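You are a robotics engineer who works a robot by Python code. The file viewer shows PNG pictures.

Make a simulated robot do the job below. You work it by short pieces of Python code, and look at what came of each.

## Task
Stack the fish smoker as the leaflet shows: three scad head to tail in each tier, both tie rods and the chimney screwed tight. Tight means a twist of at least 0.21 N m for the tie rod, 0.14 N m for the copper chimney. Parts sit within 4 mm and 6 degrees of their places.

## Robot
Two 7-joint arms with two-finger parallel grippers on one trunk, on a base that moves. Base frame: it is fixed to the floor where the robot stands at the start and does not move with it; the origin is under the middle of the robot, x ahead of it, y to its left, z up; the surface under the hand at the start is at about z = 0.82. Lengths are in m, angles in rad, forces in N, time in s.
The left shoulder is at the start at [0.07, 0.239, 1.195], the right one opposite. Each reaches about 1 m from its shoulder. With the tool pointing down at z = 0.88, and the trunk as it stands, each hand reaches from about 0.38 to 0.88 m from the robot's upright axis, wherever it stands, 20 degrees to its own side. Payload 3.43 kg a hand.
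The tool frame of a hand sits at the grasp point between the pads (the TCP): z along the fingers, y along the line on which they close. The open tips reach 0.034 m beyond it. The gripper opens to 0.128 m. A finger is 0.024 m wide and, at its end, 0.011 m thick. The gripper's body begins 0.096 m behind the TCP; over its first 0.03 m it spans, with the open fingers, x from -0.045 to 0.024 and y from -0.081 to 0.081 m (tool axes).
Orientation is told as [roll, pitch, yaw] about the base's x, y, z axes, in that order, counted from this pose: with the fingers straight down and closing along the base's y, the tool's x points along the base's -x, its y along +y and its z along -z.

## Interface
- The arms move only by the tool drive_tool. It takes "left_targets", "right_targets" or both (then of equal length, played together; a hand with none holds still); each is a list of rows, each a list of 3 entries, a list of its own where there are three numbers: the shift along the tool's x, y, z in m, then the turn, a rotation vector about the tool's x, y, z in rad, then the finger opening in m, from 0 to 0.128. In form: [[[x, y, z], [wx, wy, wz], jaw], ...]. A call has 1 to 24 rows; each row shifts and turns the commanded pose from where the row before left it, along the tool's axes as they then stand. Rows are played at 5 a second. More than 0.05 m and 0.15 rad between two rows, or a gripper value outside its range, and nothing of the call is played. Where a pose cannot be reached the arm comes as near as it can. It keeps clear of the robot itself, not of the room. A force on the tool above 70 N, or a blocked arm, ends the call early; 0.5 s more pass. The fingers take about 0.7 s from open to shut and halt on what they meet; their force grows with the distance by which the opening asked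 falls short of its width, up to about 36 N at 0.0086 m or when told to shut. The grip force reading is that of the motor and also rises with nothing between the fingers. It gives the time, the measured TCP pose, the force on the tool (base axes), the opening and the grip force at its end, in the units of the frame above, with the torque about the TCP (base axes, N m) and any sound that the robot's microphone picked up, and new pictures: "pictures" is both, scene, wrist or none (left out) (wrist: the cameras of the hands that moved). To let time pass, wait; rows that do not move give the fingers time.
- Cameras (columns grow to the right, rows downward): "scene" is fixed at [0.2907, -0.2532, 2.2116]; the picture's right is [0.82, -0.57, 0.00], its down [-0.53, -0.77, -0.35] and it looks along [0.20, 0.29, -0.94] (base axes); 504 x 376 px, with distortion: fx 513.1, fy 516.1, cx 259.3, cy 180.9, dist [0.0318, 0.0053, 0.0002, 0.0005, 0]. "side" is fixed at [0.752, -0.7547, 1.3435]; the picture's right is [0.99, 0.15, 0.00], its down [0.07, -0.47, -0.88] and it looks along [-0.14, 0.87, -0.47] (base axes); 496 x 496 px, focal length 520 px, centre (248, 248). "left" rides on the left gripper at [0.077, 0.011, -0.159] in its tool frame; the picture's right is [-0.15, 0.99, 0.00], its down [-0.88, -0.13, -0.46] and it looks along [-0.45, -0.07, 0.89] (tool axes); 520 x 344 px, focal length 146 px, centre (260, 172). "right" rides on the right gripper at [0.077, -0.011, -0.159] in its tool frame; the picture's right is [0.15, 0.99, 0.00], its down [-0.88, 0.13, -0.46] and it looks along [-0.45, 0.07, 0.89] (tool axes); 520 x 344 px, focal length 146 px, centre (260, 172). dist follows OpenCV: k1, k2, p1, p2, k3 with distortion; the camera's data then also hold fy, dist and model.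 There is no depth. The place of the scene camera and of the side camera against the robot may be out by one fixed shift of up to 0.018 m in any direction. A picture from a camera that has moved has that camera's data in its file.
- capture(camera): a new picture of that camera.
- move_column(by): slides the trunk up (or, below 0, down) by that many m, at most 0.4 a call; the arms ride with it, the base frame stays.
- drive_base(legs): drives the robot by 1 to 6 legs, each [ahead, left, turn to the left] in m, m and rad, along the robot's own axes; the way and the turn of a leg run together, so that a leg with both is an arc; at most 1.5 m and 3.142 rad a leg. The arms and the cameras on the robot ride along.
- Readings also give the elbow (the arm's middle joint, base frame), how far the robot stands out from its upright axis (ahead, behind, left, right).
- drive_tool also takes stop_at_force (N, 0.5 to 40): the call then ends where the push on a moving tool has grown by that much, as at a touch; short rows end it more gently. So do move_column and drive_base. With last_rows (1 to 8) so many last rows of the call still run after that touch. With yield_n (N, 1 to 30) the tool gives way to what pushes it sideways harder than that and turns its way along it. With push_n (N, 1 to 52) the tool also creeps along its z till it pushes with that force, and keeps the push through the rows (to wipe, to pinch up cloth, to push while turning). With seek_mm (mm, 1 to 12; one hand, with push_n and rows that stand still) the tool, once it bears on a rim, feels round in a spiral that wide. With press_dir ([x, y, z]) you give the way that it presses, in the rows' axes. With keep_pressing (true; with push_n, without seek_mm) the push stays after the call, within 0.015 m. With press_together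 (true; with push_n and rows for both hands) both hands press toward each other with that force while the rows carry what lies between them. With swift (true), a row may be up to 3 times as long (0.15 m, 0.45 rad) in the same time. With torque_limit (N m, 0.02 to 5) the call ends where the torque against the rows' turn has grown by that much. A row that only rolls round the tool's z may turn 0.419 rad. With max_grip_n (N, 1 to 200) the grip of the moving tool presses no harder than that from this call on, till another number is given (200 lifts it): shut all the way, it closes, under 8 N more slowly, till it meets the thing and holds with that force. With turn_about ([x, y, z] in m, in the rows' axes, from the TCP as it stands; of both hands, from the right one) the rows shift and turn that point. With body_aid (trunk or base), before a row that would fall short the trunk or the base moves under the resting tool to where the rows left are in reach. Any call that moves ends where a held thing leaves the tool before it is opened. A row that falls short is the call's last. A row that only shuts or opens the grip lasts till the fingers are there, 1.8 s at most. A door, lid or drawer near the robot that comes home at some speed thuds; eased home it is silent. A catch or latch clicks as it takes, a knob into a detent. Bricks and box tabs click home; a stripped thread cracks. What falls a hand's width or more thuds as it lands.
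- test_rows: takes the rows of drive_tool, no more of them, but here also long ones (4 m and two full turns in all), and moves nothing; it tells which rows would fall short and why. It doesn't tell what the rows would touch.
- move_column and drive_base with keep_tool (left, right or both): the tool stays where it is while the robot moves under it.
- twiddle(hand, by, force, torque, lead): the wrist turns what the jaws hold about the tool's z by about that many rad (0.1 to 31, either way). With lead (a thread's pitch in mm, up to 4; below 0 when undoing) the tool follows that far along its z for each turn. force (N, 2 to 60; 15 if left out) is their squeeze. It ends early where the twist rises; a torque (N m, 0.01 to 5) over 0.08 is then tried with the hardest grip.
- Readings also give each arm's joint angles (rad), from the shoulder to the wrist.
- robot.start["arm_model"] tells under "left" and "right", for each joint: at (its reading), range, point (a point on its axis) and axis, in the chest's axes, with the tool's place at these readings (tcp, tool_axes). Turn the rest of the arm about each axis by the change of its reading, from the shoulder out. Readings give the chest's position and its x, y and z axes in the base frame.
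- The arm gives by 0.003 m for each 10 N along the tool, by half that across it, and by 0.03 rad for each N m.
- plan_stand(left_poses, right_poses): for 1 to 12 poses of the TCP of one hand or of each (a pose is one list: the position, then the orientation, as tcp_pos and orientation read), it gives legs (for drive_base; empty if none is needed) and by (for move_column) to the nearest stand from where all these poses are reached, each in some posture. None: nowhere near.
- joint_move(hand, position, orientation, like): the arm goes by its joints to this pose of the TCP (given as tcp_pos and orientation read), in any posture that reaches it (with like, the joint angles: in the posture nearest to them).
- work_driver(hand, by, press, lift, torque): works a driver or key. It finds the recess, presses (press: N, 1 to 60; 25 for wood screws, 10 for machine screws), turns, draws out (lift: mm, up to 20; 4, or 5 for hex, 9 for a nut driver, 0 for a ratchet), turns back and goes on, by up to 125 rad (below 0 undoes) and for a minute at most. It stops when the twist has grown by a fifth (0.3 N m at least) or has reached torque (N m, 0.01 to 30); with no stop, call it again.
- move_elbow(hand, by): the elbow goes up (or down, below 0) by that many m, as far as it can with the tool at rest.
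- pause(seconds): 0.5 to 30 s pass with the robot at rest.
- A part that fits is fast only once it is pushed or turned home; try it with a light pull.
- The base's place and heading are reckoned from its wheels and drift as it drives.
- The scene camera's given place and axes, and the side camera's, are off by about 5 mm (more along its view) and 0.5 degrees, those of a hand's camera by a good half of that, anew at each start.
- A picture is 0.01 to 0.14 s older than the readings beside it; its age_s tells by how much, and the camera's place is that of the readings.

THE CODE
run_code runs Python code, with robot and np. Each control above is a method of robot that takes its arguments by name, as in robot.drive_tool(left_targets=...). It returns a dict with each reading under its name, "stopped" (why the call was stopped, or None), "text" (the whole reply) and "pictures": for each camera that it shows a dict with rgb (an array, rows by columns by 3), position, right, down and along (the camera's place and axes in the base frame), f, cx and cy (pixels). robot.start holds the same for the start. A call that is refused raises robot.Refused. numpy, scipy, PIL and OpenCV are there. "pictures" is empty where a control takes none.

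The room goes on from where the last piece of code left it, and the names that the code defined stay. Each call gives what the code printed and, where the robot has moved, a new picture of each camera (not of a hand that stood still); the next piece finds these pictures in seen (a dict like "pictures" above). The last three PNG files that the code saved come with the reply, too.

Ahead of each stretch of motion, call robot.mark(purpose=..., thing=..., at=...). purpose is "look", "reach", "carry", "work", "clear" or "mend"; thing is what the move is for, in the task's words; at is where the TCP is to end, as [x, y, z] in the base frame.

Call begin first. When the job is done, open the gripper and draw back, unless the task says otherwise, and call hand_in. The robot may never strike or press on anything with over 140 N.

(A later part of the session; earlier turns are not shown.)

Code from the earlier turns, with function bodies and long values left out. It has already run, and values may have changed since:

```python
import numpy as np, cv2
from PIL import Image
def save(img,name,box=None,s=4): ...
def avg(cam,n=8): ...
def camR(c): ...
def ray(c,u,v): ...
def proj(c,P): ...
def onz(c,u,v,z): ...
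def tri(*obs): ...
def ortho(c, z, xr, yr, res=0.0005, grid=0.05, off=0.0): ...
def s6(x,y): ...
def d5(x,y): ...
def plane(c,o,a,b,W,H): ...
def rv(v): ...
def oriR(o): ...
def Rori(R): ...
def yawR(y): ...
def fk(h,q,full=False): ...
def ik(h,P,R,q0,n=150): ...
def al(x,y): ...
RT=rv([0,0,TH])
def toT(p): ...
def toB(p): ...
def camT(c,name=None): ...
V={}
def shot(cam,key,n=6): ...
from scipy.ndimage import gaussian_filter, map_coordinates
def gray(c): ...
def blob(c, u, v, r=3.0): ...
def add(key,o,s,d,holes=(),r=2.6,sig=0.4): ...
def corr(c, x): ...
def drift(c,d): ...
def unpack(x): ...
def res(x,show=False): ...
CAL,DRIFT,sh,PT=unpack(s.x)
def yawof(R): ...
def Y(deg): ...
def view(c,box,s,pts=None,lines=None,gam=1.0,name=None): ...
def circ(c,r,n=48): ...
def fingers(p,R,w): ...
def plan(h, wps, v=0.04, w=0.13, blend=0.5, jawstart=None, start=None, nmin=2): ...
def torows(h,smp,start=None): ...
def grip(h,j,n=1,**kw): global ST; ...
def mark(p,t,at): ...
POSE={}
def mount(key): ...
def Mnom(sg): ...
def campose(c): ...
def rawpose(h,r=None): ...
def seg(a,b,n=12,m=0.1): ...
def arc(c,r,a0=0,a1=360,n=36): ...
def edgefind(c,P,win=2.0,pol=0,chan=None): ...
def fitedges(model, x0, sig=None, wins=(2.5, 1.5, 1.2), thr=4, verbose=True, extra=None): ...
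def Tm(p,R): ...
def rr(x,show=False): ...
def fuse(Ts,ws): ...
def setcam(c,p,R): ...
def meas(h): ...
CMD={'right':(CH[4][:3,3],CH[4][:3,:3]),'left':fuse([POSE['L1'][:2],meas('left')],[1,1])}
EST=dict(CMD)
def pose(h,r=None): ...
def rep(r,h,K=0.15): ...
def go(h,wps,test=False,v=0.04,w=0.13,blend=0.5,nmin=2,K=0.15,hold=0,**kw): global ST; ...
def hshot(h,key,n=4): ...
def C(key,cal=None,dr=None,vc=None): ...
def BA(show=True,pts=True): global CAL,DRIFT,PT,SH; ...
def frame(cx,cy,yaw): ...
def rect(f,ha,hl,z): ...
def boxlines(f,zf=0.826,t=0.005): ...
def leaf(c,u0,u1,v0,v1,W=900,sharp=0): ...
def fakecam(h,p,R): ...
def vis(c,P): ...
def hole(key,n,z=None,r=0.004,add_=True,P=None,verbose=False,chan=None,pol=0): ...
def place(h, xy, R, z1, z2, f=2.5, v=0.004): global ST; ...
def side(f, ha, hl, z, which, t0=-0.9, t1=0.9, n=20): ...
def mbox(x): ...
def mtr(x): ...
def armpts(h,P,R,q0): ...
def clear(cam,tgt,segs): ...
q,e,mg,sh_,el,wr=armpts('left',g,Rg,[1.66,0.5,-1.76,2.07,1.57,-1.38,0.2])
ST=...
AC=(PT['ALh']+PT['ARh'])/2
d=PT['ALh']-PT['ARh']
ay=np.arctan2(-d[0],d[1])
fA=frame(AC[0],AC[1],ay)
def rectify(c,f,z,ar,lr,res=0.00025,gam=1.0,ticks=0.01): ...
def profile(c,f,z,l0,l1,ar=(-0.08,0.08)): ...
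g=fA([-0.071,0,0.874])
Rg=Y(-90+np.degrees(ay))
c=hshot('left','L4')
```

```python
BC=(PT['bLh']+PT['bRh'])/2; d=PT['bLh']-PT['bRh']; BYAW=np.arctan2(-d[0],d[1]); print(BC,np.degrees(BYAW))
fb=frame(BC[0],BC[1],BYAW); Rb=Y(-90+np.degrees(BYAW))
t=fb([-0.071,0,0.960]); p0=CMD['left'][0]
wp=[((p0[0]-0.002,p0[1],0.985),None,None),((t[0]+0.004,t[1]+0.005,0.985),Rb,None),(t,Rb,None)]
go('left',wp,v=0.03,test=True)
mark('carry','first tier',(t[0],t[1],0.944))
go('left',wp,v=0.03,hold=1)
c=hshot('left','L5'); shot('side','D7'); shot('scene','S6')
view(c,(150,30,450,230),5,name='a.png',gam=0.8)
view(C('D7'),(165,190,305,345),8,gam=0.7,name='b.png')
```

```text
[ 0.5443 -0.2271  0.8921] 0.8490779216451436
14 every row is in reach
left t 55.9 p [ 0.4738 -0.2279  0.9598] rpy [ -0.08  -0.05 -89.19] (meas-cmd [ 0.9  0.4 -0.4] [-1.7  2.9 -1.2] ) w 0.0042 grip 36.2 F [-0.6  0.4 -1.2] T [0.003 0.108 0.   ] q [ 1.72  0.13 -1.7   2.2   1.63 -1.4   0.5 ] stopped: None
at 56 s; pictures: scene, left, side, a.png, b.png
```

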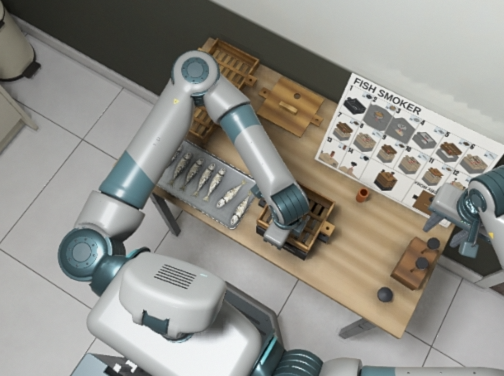

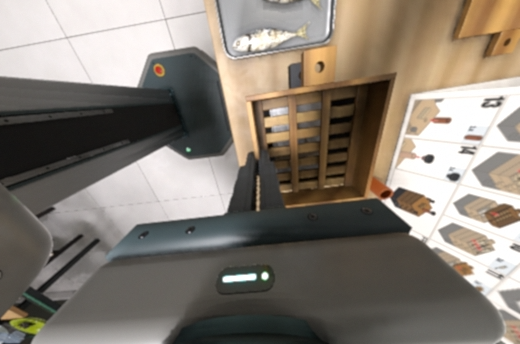

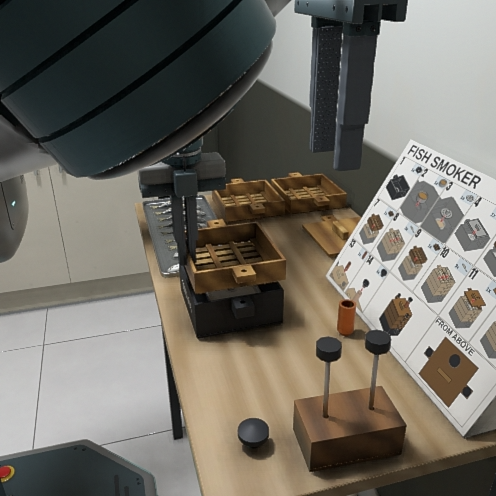

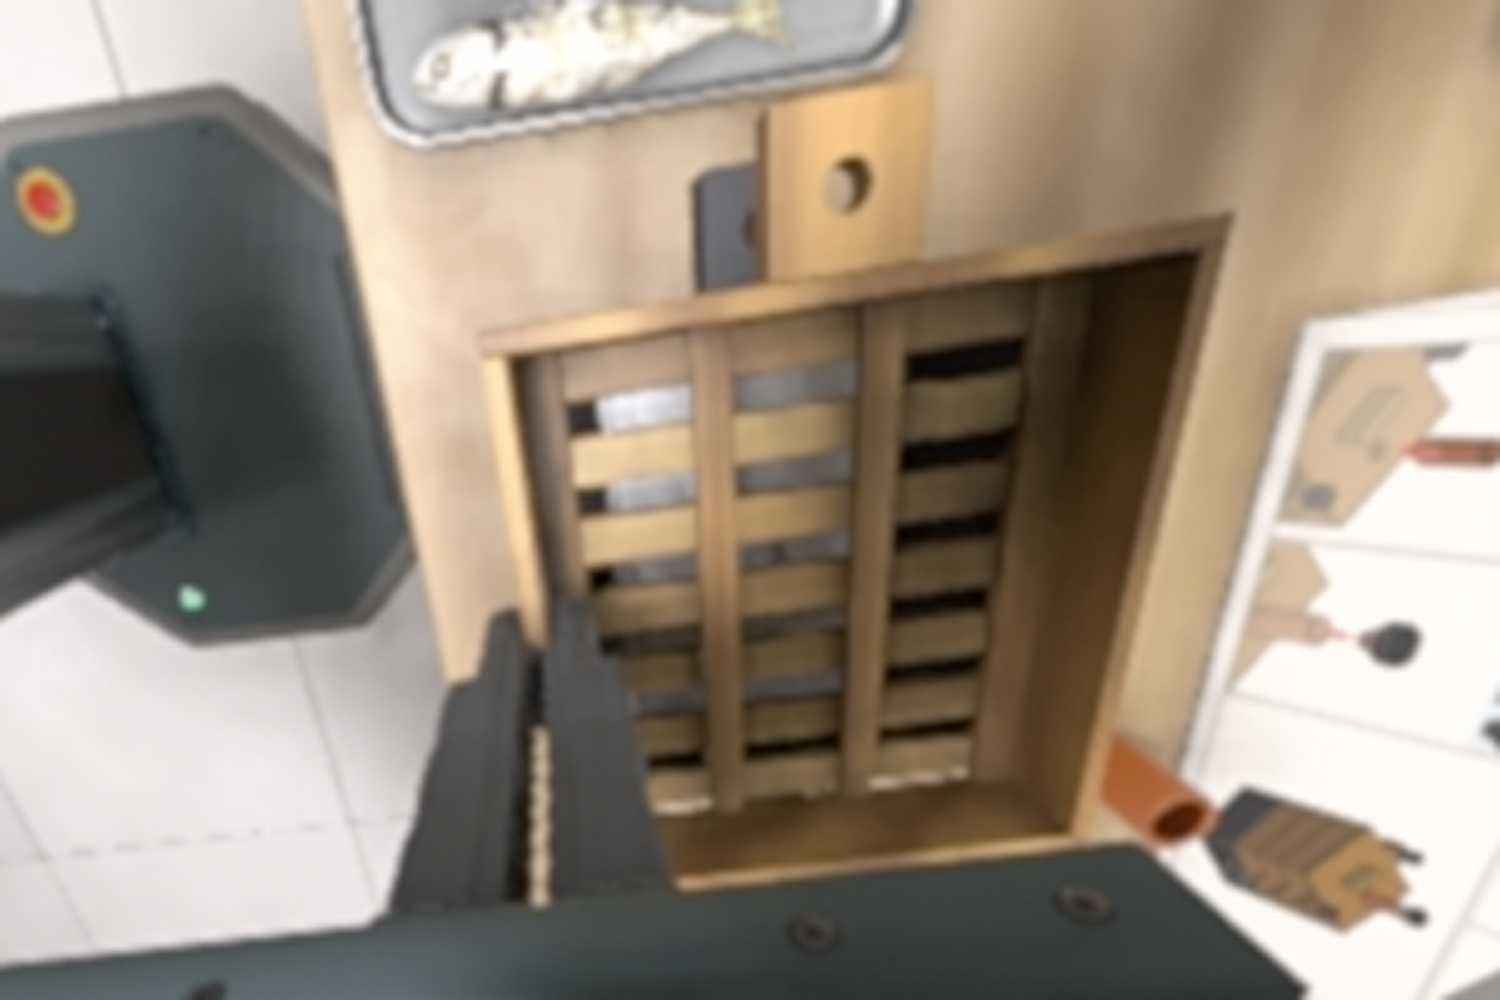

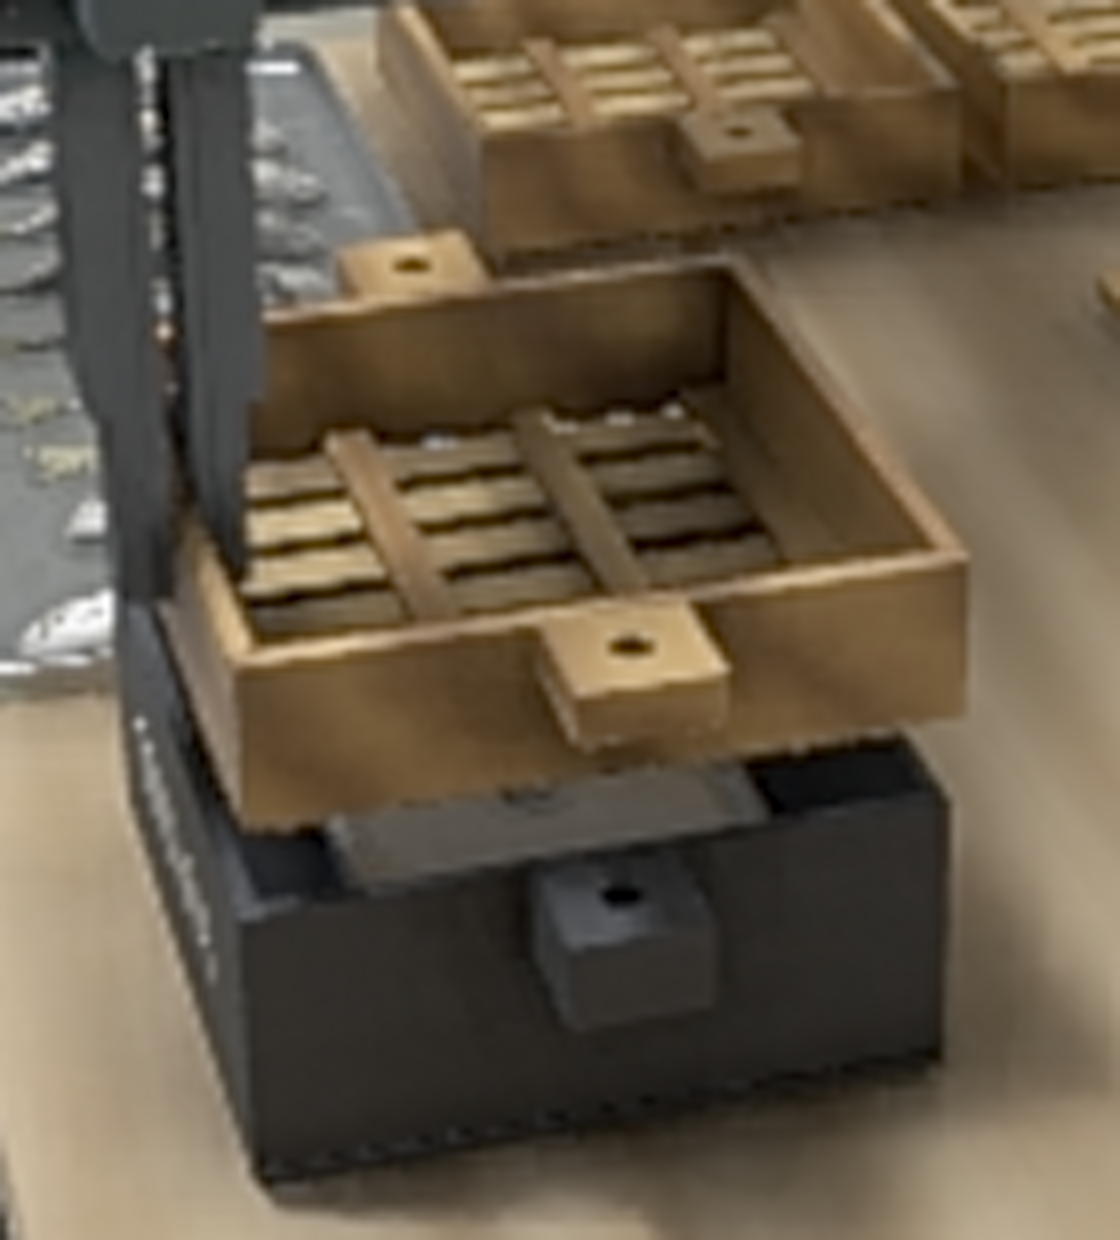

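```python
def hblob(key,P,r=2.6):
    c=C(key); uv=proj(c,np.array(P)); u,v=blob(V[key],*uv,r); u,v=blob(V[key],u,v,r); return np.array([u,v])
def at(key,uv,z): return onz(C(key),uv[0],uv[1],z)
for k in ('D0','D6'):
    for n in ('bLh','bRh'): print(k,n,(at(k,hblob(k,PT[n]),PT[n][2])-PT[n])*1000)
for k,n in (('D7','bRh'),('S5','bRh'),('S5','bLh'),('S6','bRh')): print(k,n,(at(k,hblob(k,PT[n]),PT[n][2])-PT[n])*1000)
zt=AC[2]+POSE['L5'][0][2]-POSE['L4'][0][2]; print(zt)
up=lambda n,z:np.r_[PT[n][:2],z]
for k,n in (('D7','bLh'),('D7','bRh'),('S6','bRh')):
    print('tier',k,n,(at(k,hblob(k,up(n,zt)),zt)-up(n,zt))*1000)
print('tri R',tri((C('D7'),*hblob('D7',up('bRh',zt))),(C('S6'),*hblob('S6',up('bRh',zt)))))
c=C('L5')
def mtier(x,c,z):
    f=frame(*x[:3])
    return [(c,side(f,0.074,x[3],z,'L',0.3,0.9),0),(c,side(f,0.074,x[3],z,'N',-0.9,-0.2),0),(c,side(f,x[4],x[3],z,'F',0.0,0.9),0),(c,side(f,0.068,x[5],z,'L',-0.9,0.9),-1),(c,side(f,x[6],0.072,z,'F',-0.7,0.9),-1),(c,side(f,x[6],0.072,z,'N',-0.9,-0.25),-1),(c,side(f,0.068,x[5],z,'R',-0.7,0.9),-1)]
hl_=hole('L5','x',P=up('bLh',zt),add_=False,r=0.0038); print('hole L',hl_,(hl_[0]-up('bLh',zt))*1000)
print('lid hole',hole('L5','lRh',add_=False)[0]-PT['lRh'])
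ims=[rectify(c,fb,zt,(-0.03,0.03),(0.065,0.125),0.0001),rectify(c,fb,BC[2],(-0.03,0.03),(0.065,0.125),0.0001,gam=0.7)]
ims2=[rectify(C('R8'),fb,BC[2],(-0.03,0.03),(0.065,0.125),0.0001,gam=0.7),rectify(C('L3'),fA,AC[2],(-0.03,0.03),(0.065,0.125),0.0001,gam=0.7)]
Image.fromarray(np.vstack([np.hstack(ims),np.hstack(ims2)])).save('a.png')
Image.fromarray(rectify(c,fb,zt,(-0.085,0.085),(-0.09,0.115),0.0002)).save('b.png')
```

```text
D0 bLh [-0.1124 -0.0396  0.    ]
D0 bRh [-0.2289 -0.4395  0.    ]
D6 bLh [-0.176  -0.0907  0.    ]
D6 bRh [-0.3334 -0.3116 -0.    ]
D7 bRh [0.3996 0.5089 0.    ]
S5 bRh [-0.3175  0.028  -0.    ]
S5 bLh [0.2328 0.1964 0.    ]
S6 bRh [-0.0799 -0.074  -0.    ]
0.9492087875321755
tier D7 bLh [-0.078   0.0549  0.    ]
tier D7 bRh [-0.0629  0.0108  0.    ]
tier S6 bRh [2.1314 0.4034 0.    ]
tri R (array([ 0.5467, -0.3184,  0.9492]), [array([ 0.6, -0.2]), array([-0.2,  0.4])])
hole L (array([ 0.543 , -0.1344,  0.9492]), np.float64(0.004424184330985241), array([319.4063,  67.2717])) [0.     0.8168 0.    ]
lid hole [-0.0013  0.0007  0.    ]
at 56 s; pictures: a.png, b.png
```

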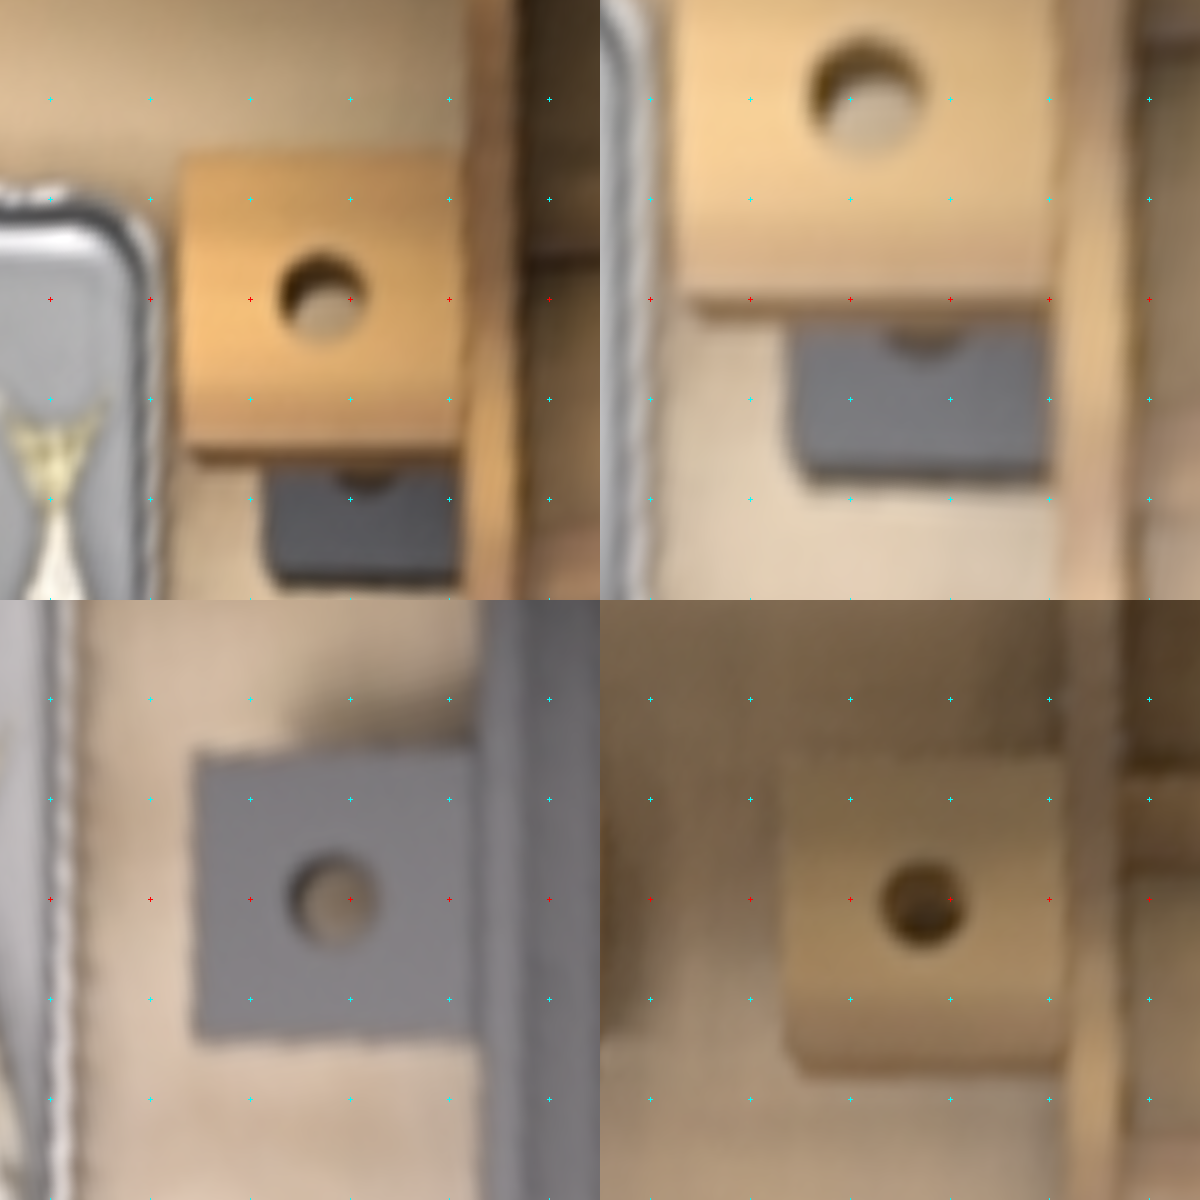

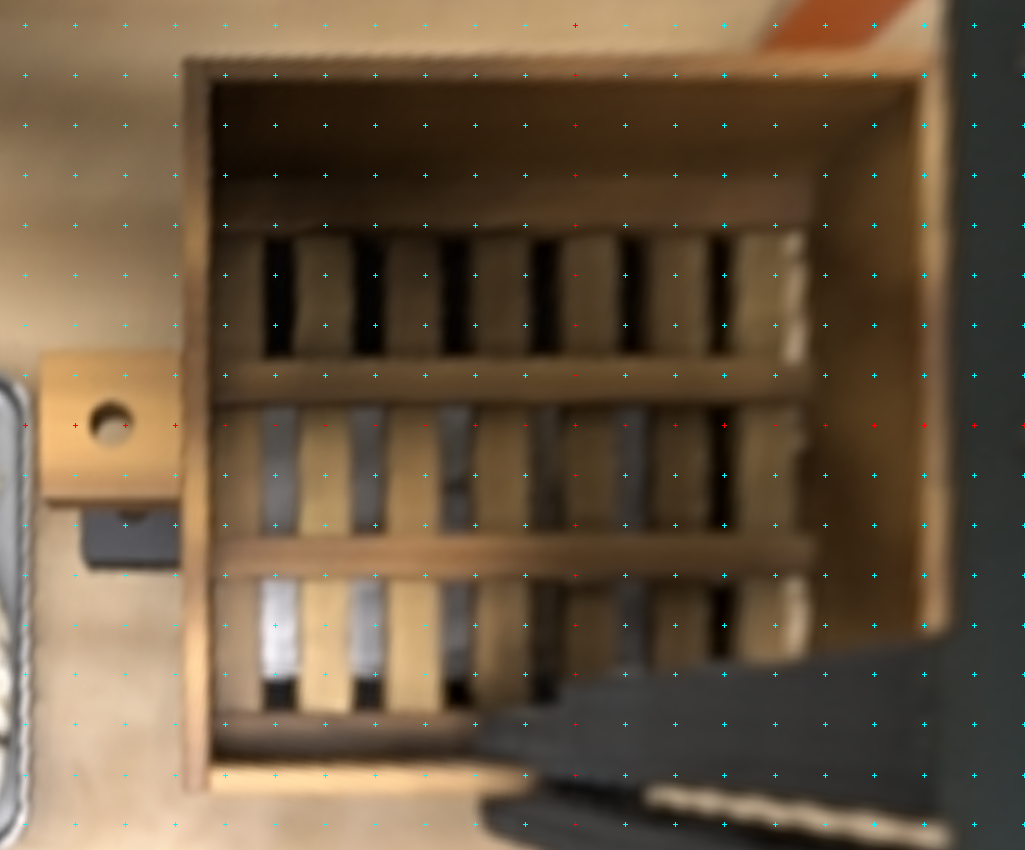

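```python
def pose6(x):
    R=rv([x[4],x[5],0])@rv([0,0,x[2]])
    return lambda P:np.asarray(P,float)@R.T+[x[0],x[1],x[3]]
def vert(f,a,l,z0,z1,n=14): return f(np.stack([np.full(n,a),np.full(n,l),np.linspace(z0,z1,n)],1))
shot('side','D7',16)
cD=C('D7')
def boxD(x):
    f=frame(x[0],x[1],BYAW); ha=x[2]
    return [(cD,vert(f,ha,-0.077,0.835,0.885),0),(cD,vert(f,-ha,-0.077,0.835,0.885),0),(cD,vert(f,-ha,0.077,0.835,0.885),0)]
xbD=fitedges(boxD,[BC[0],BC[1],0.074],sig=[.003,.0003,.003],thr=2,verbose=2)
def tierD(x):
    f=frame(x[0],x[1],BYAW); ha=x[2]
    return [(cD,vert(f,ha,-0.077,zt-0.038,zt-0.004),0),(cD,vert(f,-ha,-0.077,zt-0.038,zt-0.004),0),(cD,side(f,ha,0.077,zt,'F'),0)]
xtD=fitedges(tierD,[BC[0],BC[1],0.074],sig=[.003,.0003,.003],thr=2,verbose=2)
def wire(f,ha,hl,z0,z1):
    L=[rect(f,ha,hl,z1),f([[ha,-hl,z0],[-ha,-hl,z0],[-ha,hl,z0]])]
    for a_,l_ in ((ha,-hl),(-ha,-hl),(-ha,hl)): L.append(f([[a_,l_,z0],[a_,l_,z1]]))
    for sg in (1,-1):
        L.append(f([[.0148,sg*hl,z1],[.0148,sg*.106,z1],[-.0148,sg*.106,z1],[-.0148,sg*hl,z1]])); L.append(f(circ([0,sg*0.0918,z1],0.0045)))
    return L
view(cD,(175,215,295,345),11,gam=0.65,name='a.png',lines=wire(fb,0.0737,0.077,zt-0.042,zt)+wire(fb,0.0737,0.077,0.8265,BC[2]))
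view(C('S6'),(270,185,345,265),14,gam=0.65,name='b.png',lines=wire(fb,0.0737,0.077,zt-0.042,zt)[0:1]+wire(fb,0.0737,0.077,zt-0.042,zt)[-2:]+wire(fb,0.0737,0.077,0.8265,BC[2])[-2:])
```

```text
fit [ 0.5444 -0.2271  0.0745] sd [0.0001 0.0003 0.0001]
[(14, 0.03, 0.19), (12, -0.05, 0.19), (14, 0.07, 0.19)]
fit [ 0.5429 -0.2271  0.0727] sd [0.0002 0.0003 0.0002]
[(4, 0.06, 0.76), (8, 0.06, 0.78), (20, -0.06, 0.19)]
at 56 s; pictures: a.png, b.png
```

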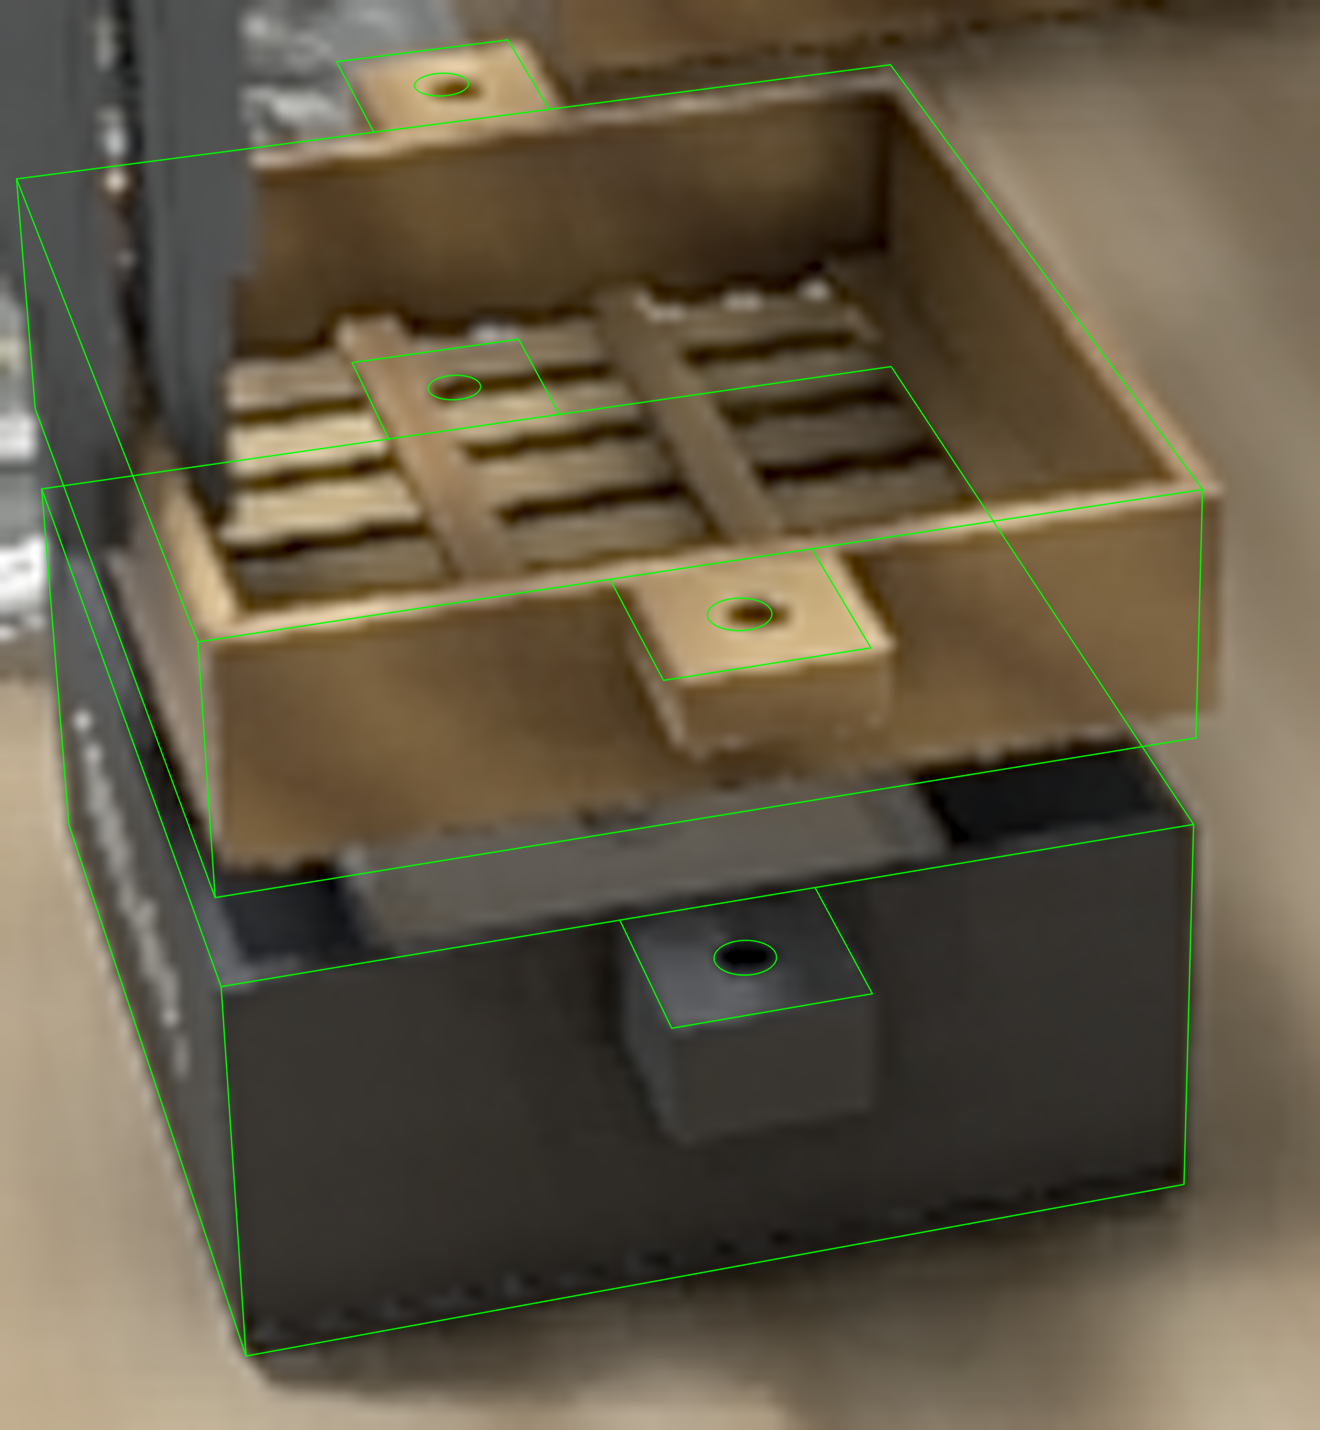

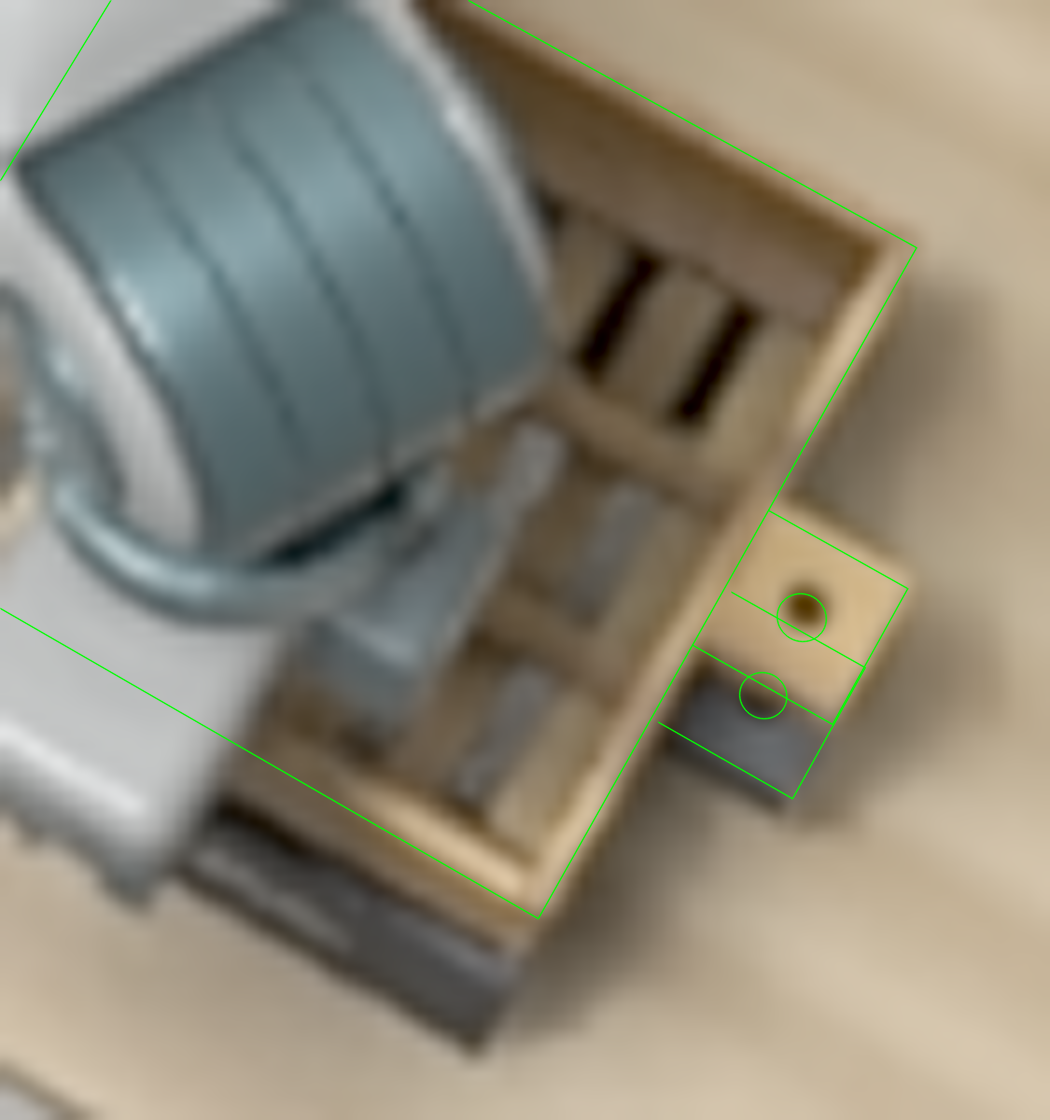

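```python
def hblob(key,P,r=2.6,search=2.5):
    c=C(key); uv=proj(c,np.array(P)); g=gaussian_filter(gray(c),0.7)
    x0,y0=int(uv[0]),int(uv[1]); Yy,Xx=np.mgrid[y0-5:y0+6,x0-5:x0+6]; G=np.where(np.hypot(Xx+.5-uv[0],Yy+.5-uv[1])<=search,g[Yy,Xx],1e9)
    i=np.unravel_index(G.argmin(),G.shape); u,v=Xx[i]+.5,Yy[i]+.5
    for _ in range(2): u,v=blob(V[key],u,v,r)
    return np.array([u,v])
for k,n in (('D7','bLh'),('D7','bRh'),('S6','bRh')):
    print('tier',k,n,(at(k,hblob(k,up(n,zt),r=3.2 if k[0]=='D' else 2.4),zt)-up(n,zt))*1000)
for k,n in (('D6','bLh'),('D6','bRh'),('D7','bRh')): print('box',k,n,(at(k,hblob(k,PT[n],r=3.2),PT[n][2])-PT[n])*1000)
c=C('L5')
def m5(x):
    f=frame(*x[:3]); z=x[3]
    return [(c,side(f,x[4],x[5],z,'L',-0.9,0.9),-1),(c,side(f,x[4],x[5],z,'F',-0.8,0.9),-1),(c,side(f,x[4],x[5],z,'N',-0.9,-0.25),-1),(c,side(f,x[4],x[5],z,'R',-0.5,0.9),-1)]
x5=fitedges(m5,[BC[0],BC[1],BYAW,zt,0.068,0.072],sig=[.003,.003,.02,.0005,.002,.002],verbose=2); print(np.degrees(x5[2]))
c=C('L3'); x3=fitedges(m5,[AC[0],AC[1],ay,AC[2],0.068,0.072],sig=[.003,.003,.02,.0005,.002,.002],verbose=2); print(np.degrees(x3[2]),AC,np.degrees(ay))
c=C('L4'); x4=fitedges(m5,[AC[0],AC[1],ay,AC[2],0.068,0.072],sig=[.003,.003,.02,.0005,.002,.002],verbose=2); print(np.degrees(x4[2]))
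print(CMD['left'][0],yawof(CMD['left'][1]),EST['left'][0],yawof(EST['left'][1]))
```

```text
tier D7 bLh [ 2.0529 -2.9286  0.    ]
tier D7 bRh [ 2.2737 -0.6001  0.    ]
tier S6 bRh [2.1407 0.4022 0.    ]
box D6 bLh [-0.0379 -0.0944  0.    ]
box D6 bRh [-0.3128 -0.2874  0.    ]
box D7 bRh [0.1893 0.1432 0.    ]
fit [ 0.5448 -0.2251  0.0164  0.9492  0.0688  0.0715] sd [0.0002 0.0002 0.0018 0.0005 0.0002 0.0002]
[(20, -0.04, 0.28), (20, -0.03, 0.12), (20, 0.01, 0.13), (20, 0.05, 0.11)]
0.9371860126155218
fit [ 0.6948 -0.0344  0.0102  0.8639  0.0691  0.0715] sd [0.0002 0.0002 0.0015 0.0005 0.0002 0.0002]
[(20, 0.05, 0.31), (20, 0.07, 0.11), (20, 0.05, 0.1), (17, -0.04, 0.09)]
0.5846045883575771 [ 0.6952 -0.0362  0.8639] 0.41179268464571434
fit [ 0.6955 -0.0346  0.0085  0.8639  0.0691  0.0716] sd [0.0002 0.0002 0.0016 0.0005 0.0002 0.0002]
[(20, -0.03, 0.29), (20, -0.04, 0.14), (20, 0.0, 0.22), (20, -0.05, 0.1)]
0.4886030202446334
[ 0.4735 -0.2281  0.9599] [ -0.0255  -0.0144 -89.1615] [ 0.4738 -0.2279  0.9598] [ -0.0849  -0.0481 -89.1863]
at 56 s; pictures: none, as the robot has not moved
```

```python
mark('carry','first tier',(0.4712,-0.2285,0.9404))
place('left',(0.4712,-0.2285),Y(-89.2),0.951,0.936,v=0.004,f=3)
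c=hshot('left','L6'); shot('side','D8',12); shot('scene','S7')
zt=AC[2]+POSE['L6'][0][2]-POSE['L4'][0][2]; print(zt)
view(C('D8'),(175,215,295,345),10,gam=0.65,name='a.png',lines=wire(fb,0.0737,0.077,zt-0.037,zt))
for k,n in (('D8','bLh'),('D8','bRh'),('S7','bRh')):
    print('tier',k,n,(at(k,hblob(k,up(n,zt),r=3.2 if k[0]=='D' else 2.4),zt)-up(n,zt))*1000)
```

```text
left t 58.1 p [ 0.4718 -0.228   0.9402] rpy [ -0.02   0.06 -89.15] (meas-cmd [0.6 0.5 4.2] [1.1 0.4 0.9] ) w 0.0042 grip 35.9 F [ 0.1 -0.2 -0.4] T [0.057 0.03  0.01 ] q [ 1.69  0.12 -1.73  2.2   1.58 -1.39  0.52] stopped: stopped in row 8 (left hand): the force on the tool changed by as much as was asked; the commanded pose now lies on the row's line, as far along as the tool got
   ["stopped in row 8 (left hand): the force on the tool changed by as much as was asked; the commanded pose now lies on the row's line, as far along as the tool got"]
0.9296226817645299
tier D8 bLh [-0.3438 -2.4959  0.    ]
tier D8 bRh [-0.0611 -1.002   0.    ]
tier S7 bRh [-0.1181  0.3188  0.    ]
at 58 s; pictures: scene, left, side, a.png
```

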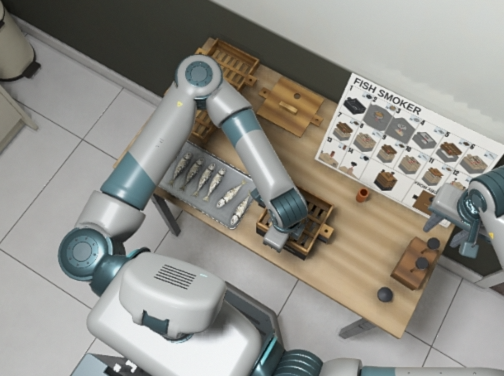

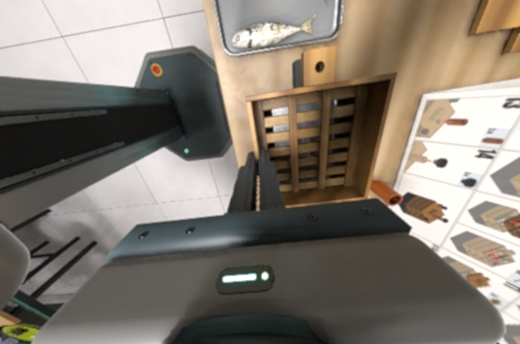

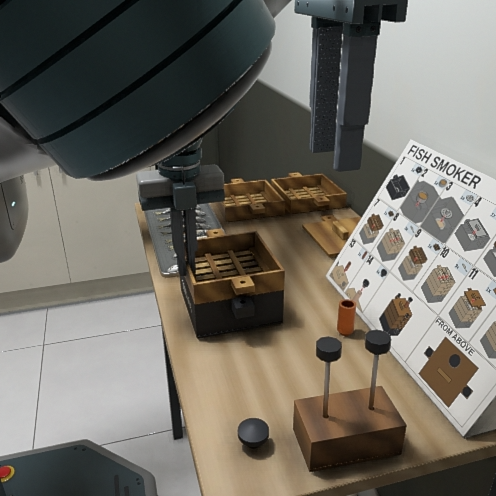

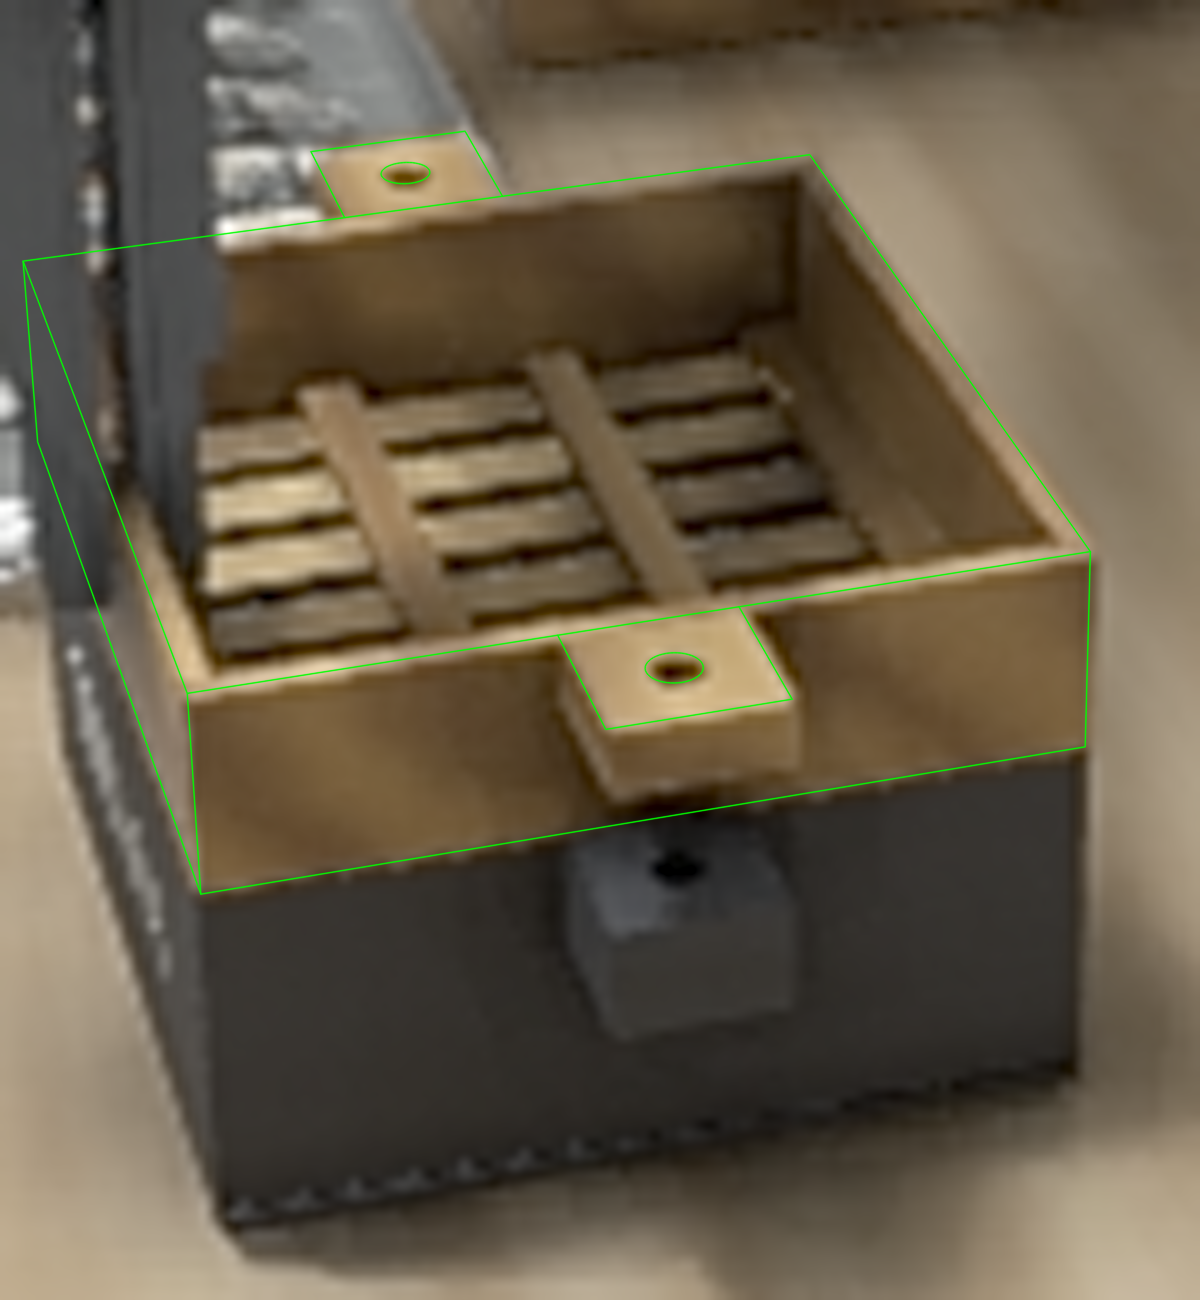

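```python
I=frame(0,0,0)
ims=[rectify(C(k),I,0.832,(0.435,0.615),(-0.11,-0.03),0.0002) for k in ('R8','R6','L5','L3')]
Image.fromarray(np.hstack(ims)).save('a.png')
Image.fromarray(rectify(C('S5'),I,0.833,(0.42,0.63),(-0.12,0.33),0.0003)).save('b.png')
Image.fromarray(rectify(C('L2'),I,0.833,(0.42,0.63),(-0.12,0.33),0.0003,gam=2)).save('c.png')
```

```text
at 58 s; pictures: a.png, b.png, c.png
```

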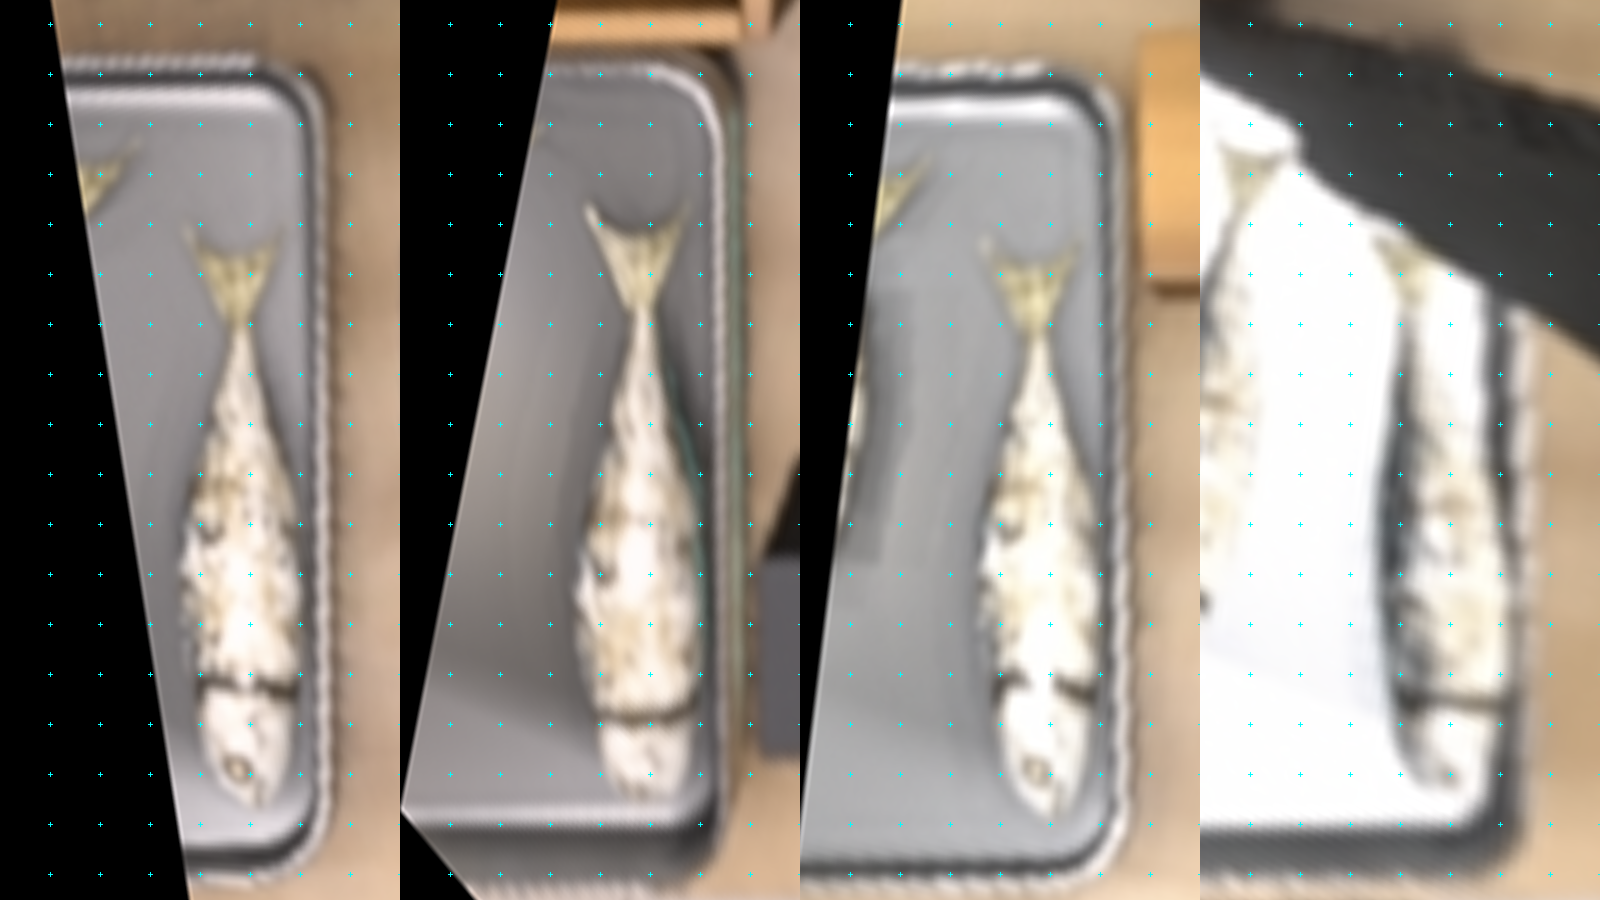

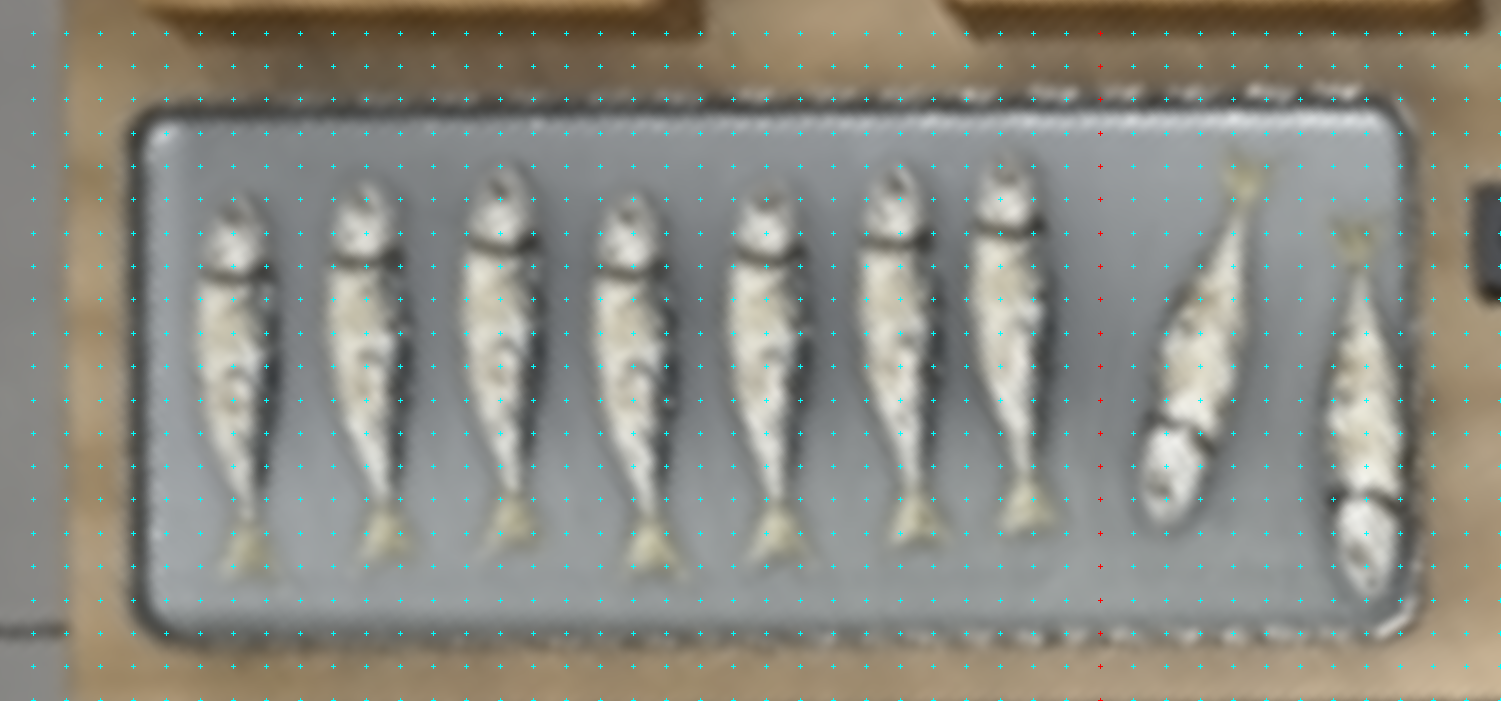

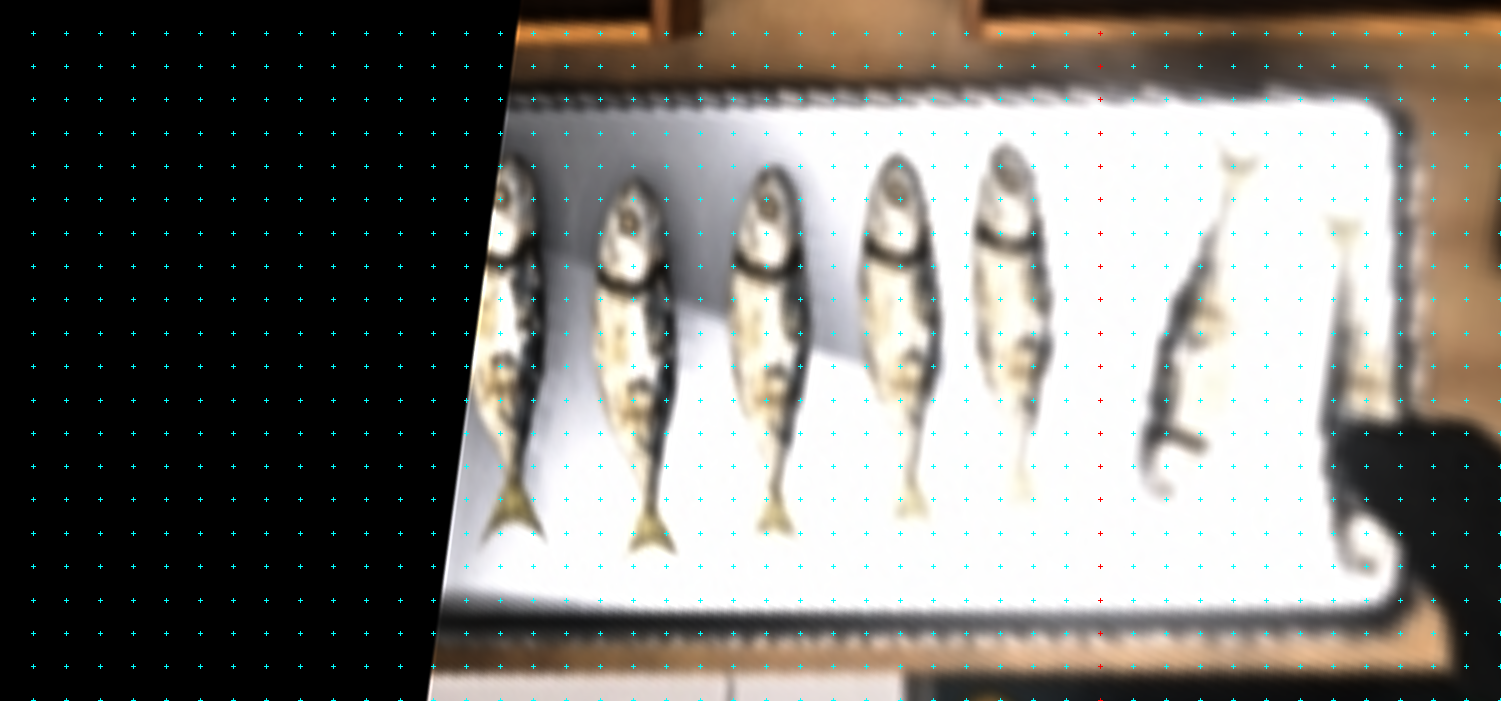

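```python
mark('clear','first tier',(0.4712,-0.2285,0.99))
grip('left',0.02)
def fishgrasp(c,head,yaw,off=0.013):
    # c: centre, head: unit vector to the nose
    return np.array(c)+off*np.array(head)
F8c=np.array([0.5297,-0.0306]); F8h=np.array([-np.cos(np.radians(12.4)),np.sin(np.radians(12.4))])
g=F8c+0.013*F8h
mark('reach','scad',(g[0],g[1],0.8615))
go('left',[((0.4712,-0.2285,1.0),Y(-89.2),0.022),((g[0]-0.005,g[1]-0.02,0.995),Y(-22),0.034),((g[0],g[1],0.895),Y(-12.4),0.036)])
c=hshot('left','L7'); shot('side','D9',8); shot('scene','S8')
f8=frame(F8c[0],F8c[1],np.radians(-12.4))
Image.fromarray(np.hstack([rectify(c,f8,0.832,(-0.08,0.08),(-0.07,0.07),0.0002,gam=1.5),rectify(C('S5'),f8,0.832,(-0.08,0.08),(-0.07,0.07),0.0002)])).save('a.png')
view(C('D9'),(175,215,295,345),9,gam=0.65,name='b.png',lines=wire(fb,0.0737,0.077,0.892,0.9287))
```

```text
left t 58.6 p [ 0.4708 -0.2286  0.9406] rpy [ -0.01   0.09 -89.18] (meas-cmd [-1.  -0.4  0.7] [2.8 0.3 0.5] ) w 0.0204 grip 0.1 F [-0.   0.2 -0.2] T [0.017 0.014 0.   ] q [ 1.69  0.12 -1.73  2.2   1.58 -1.39  0.52] stopped: None
left t 62.2 p [ 0.5172 -0.028   0.8947] rpy [  0.02   0.1  -12.41] (meas-cmd [ 0.4 -0.3 -0.7] [ 1.4  3.4 -0.2] ) w 0.0357 grip 0.0 F [ 0.5 -0.2 -0.1] T [ 0.001 -0.022 -0.01 ] q [ 1.65  0.66 -1.88  2.36  1.43 -1.35  1.49] stopped: None
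at 62 s; pictures: scene, left, side, a.png, b.png
```

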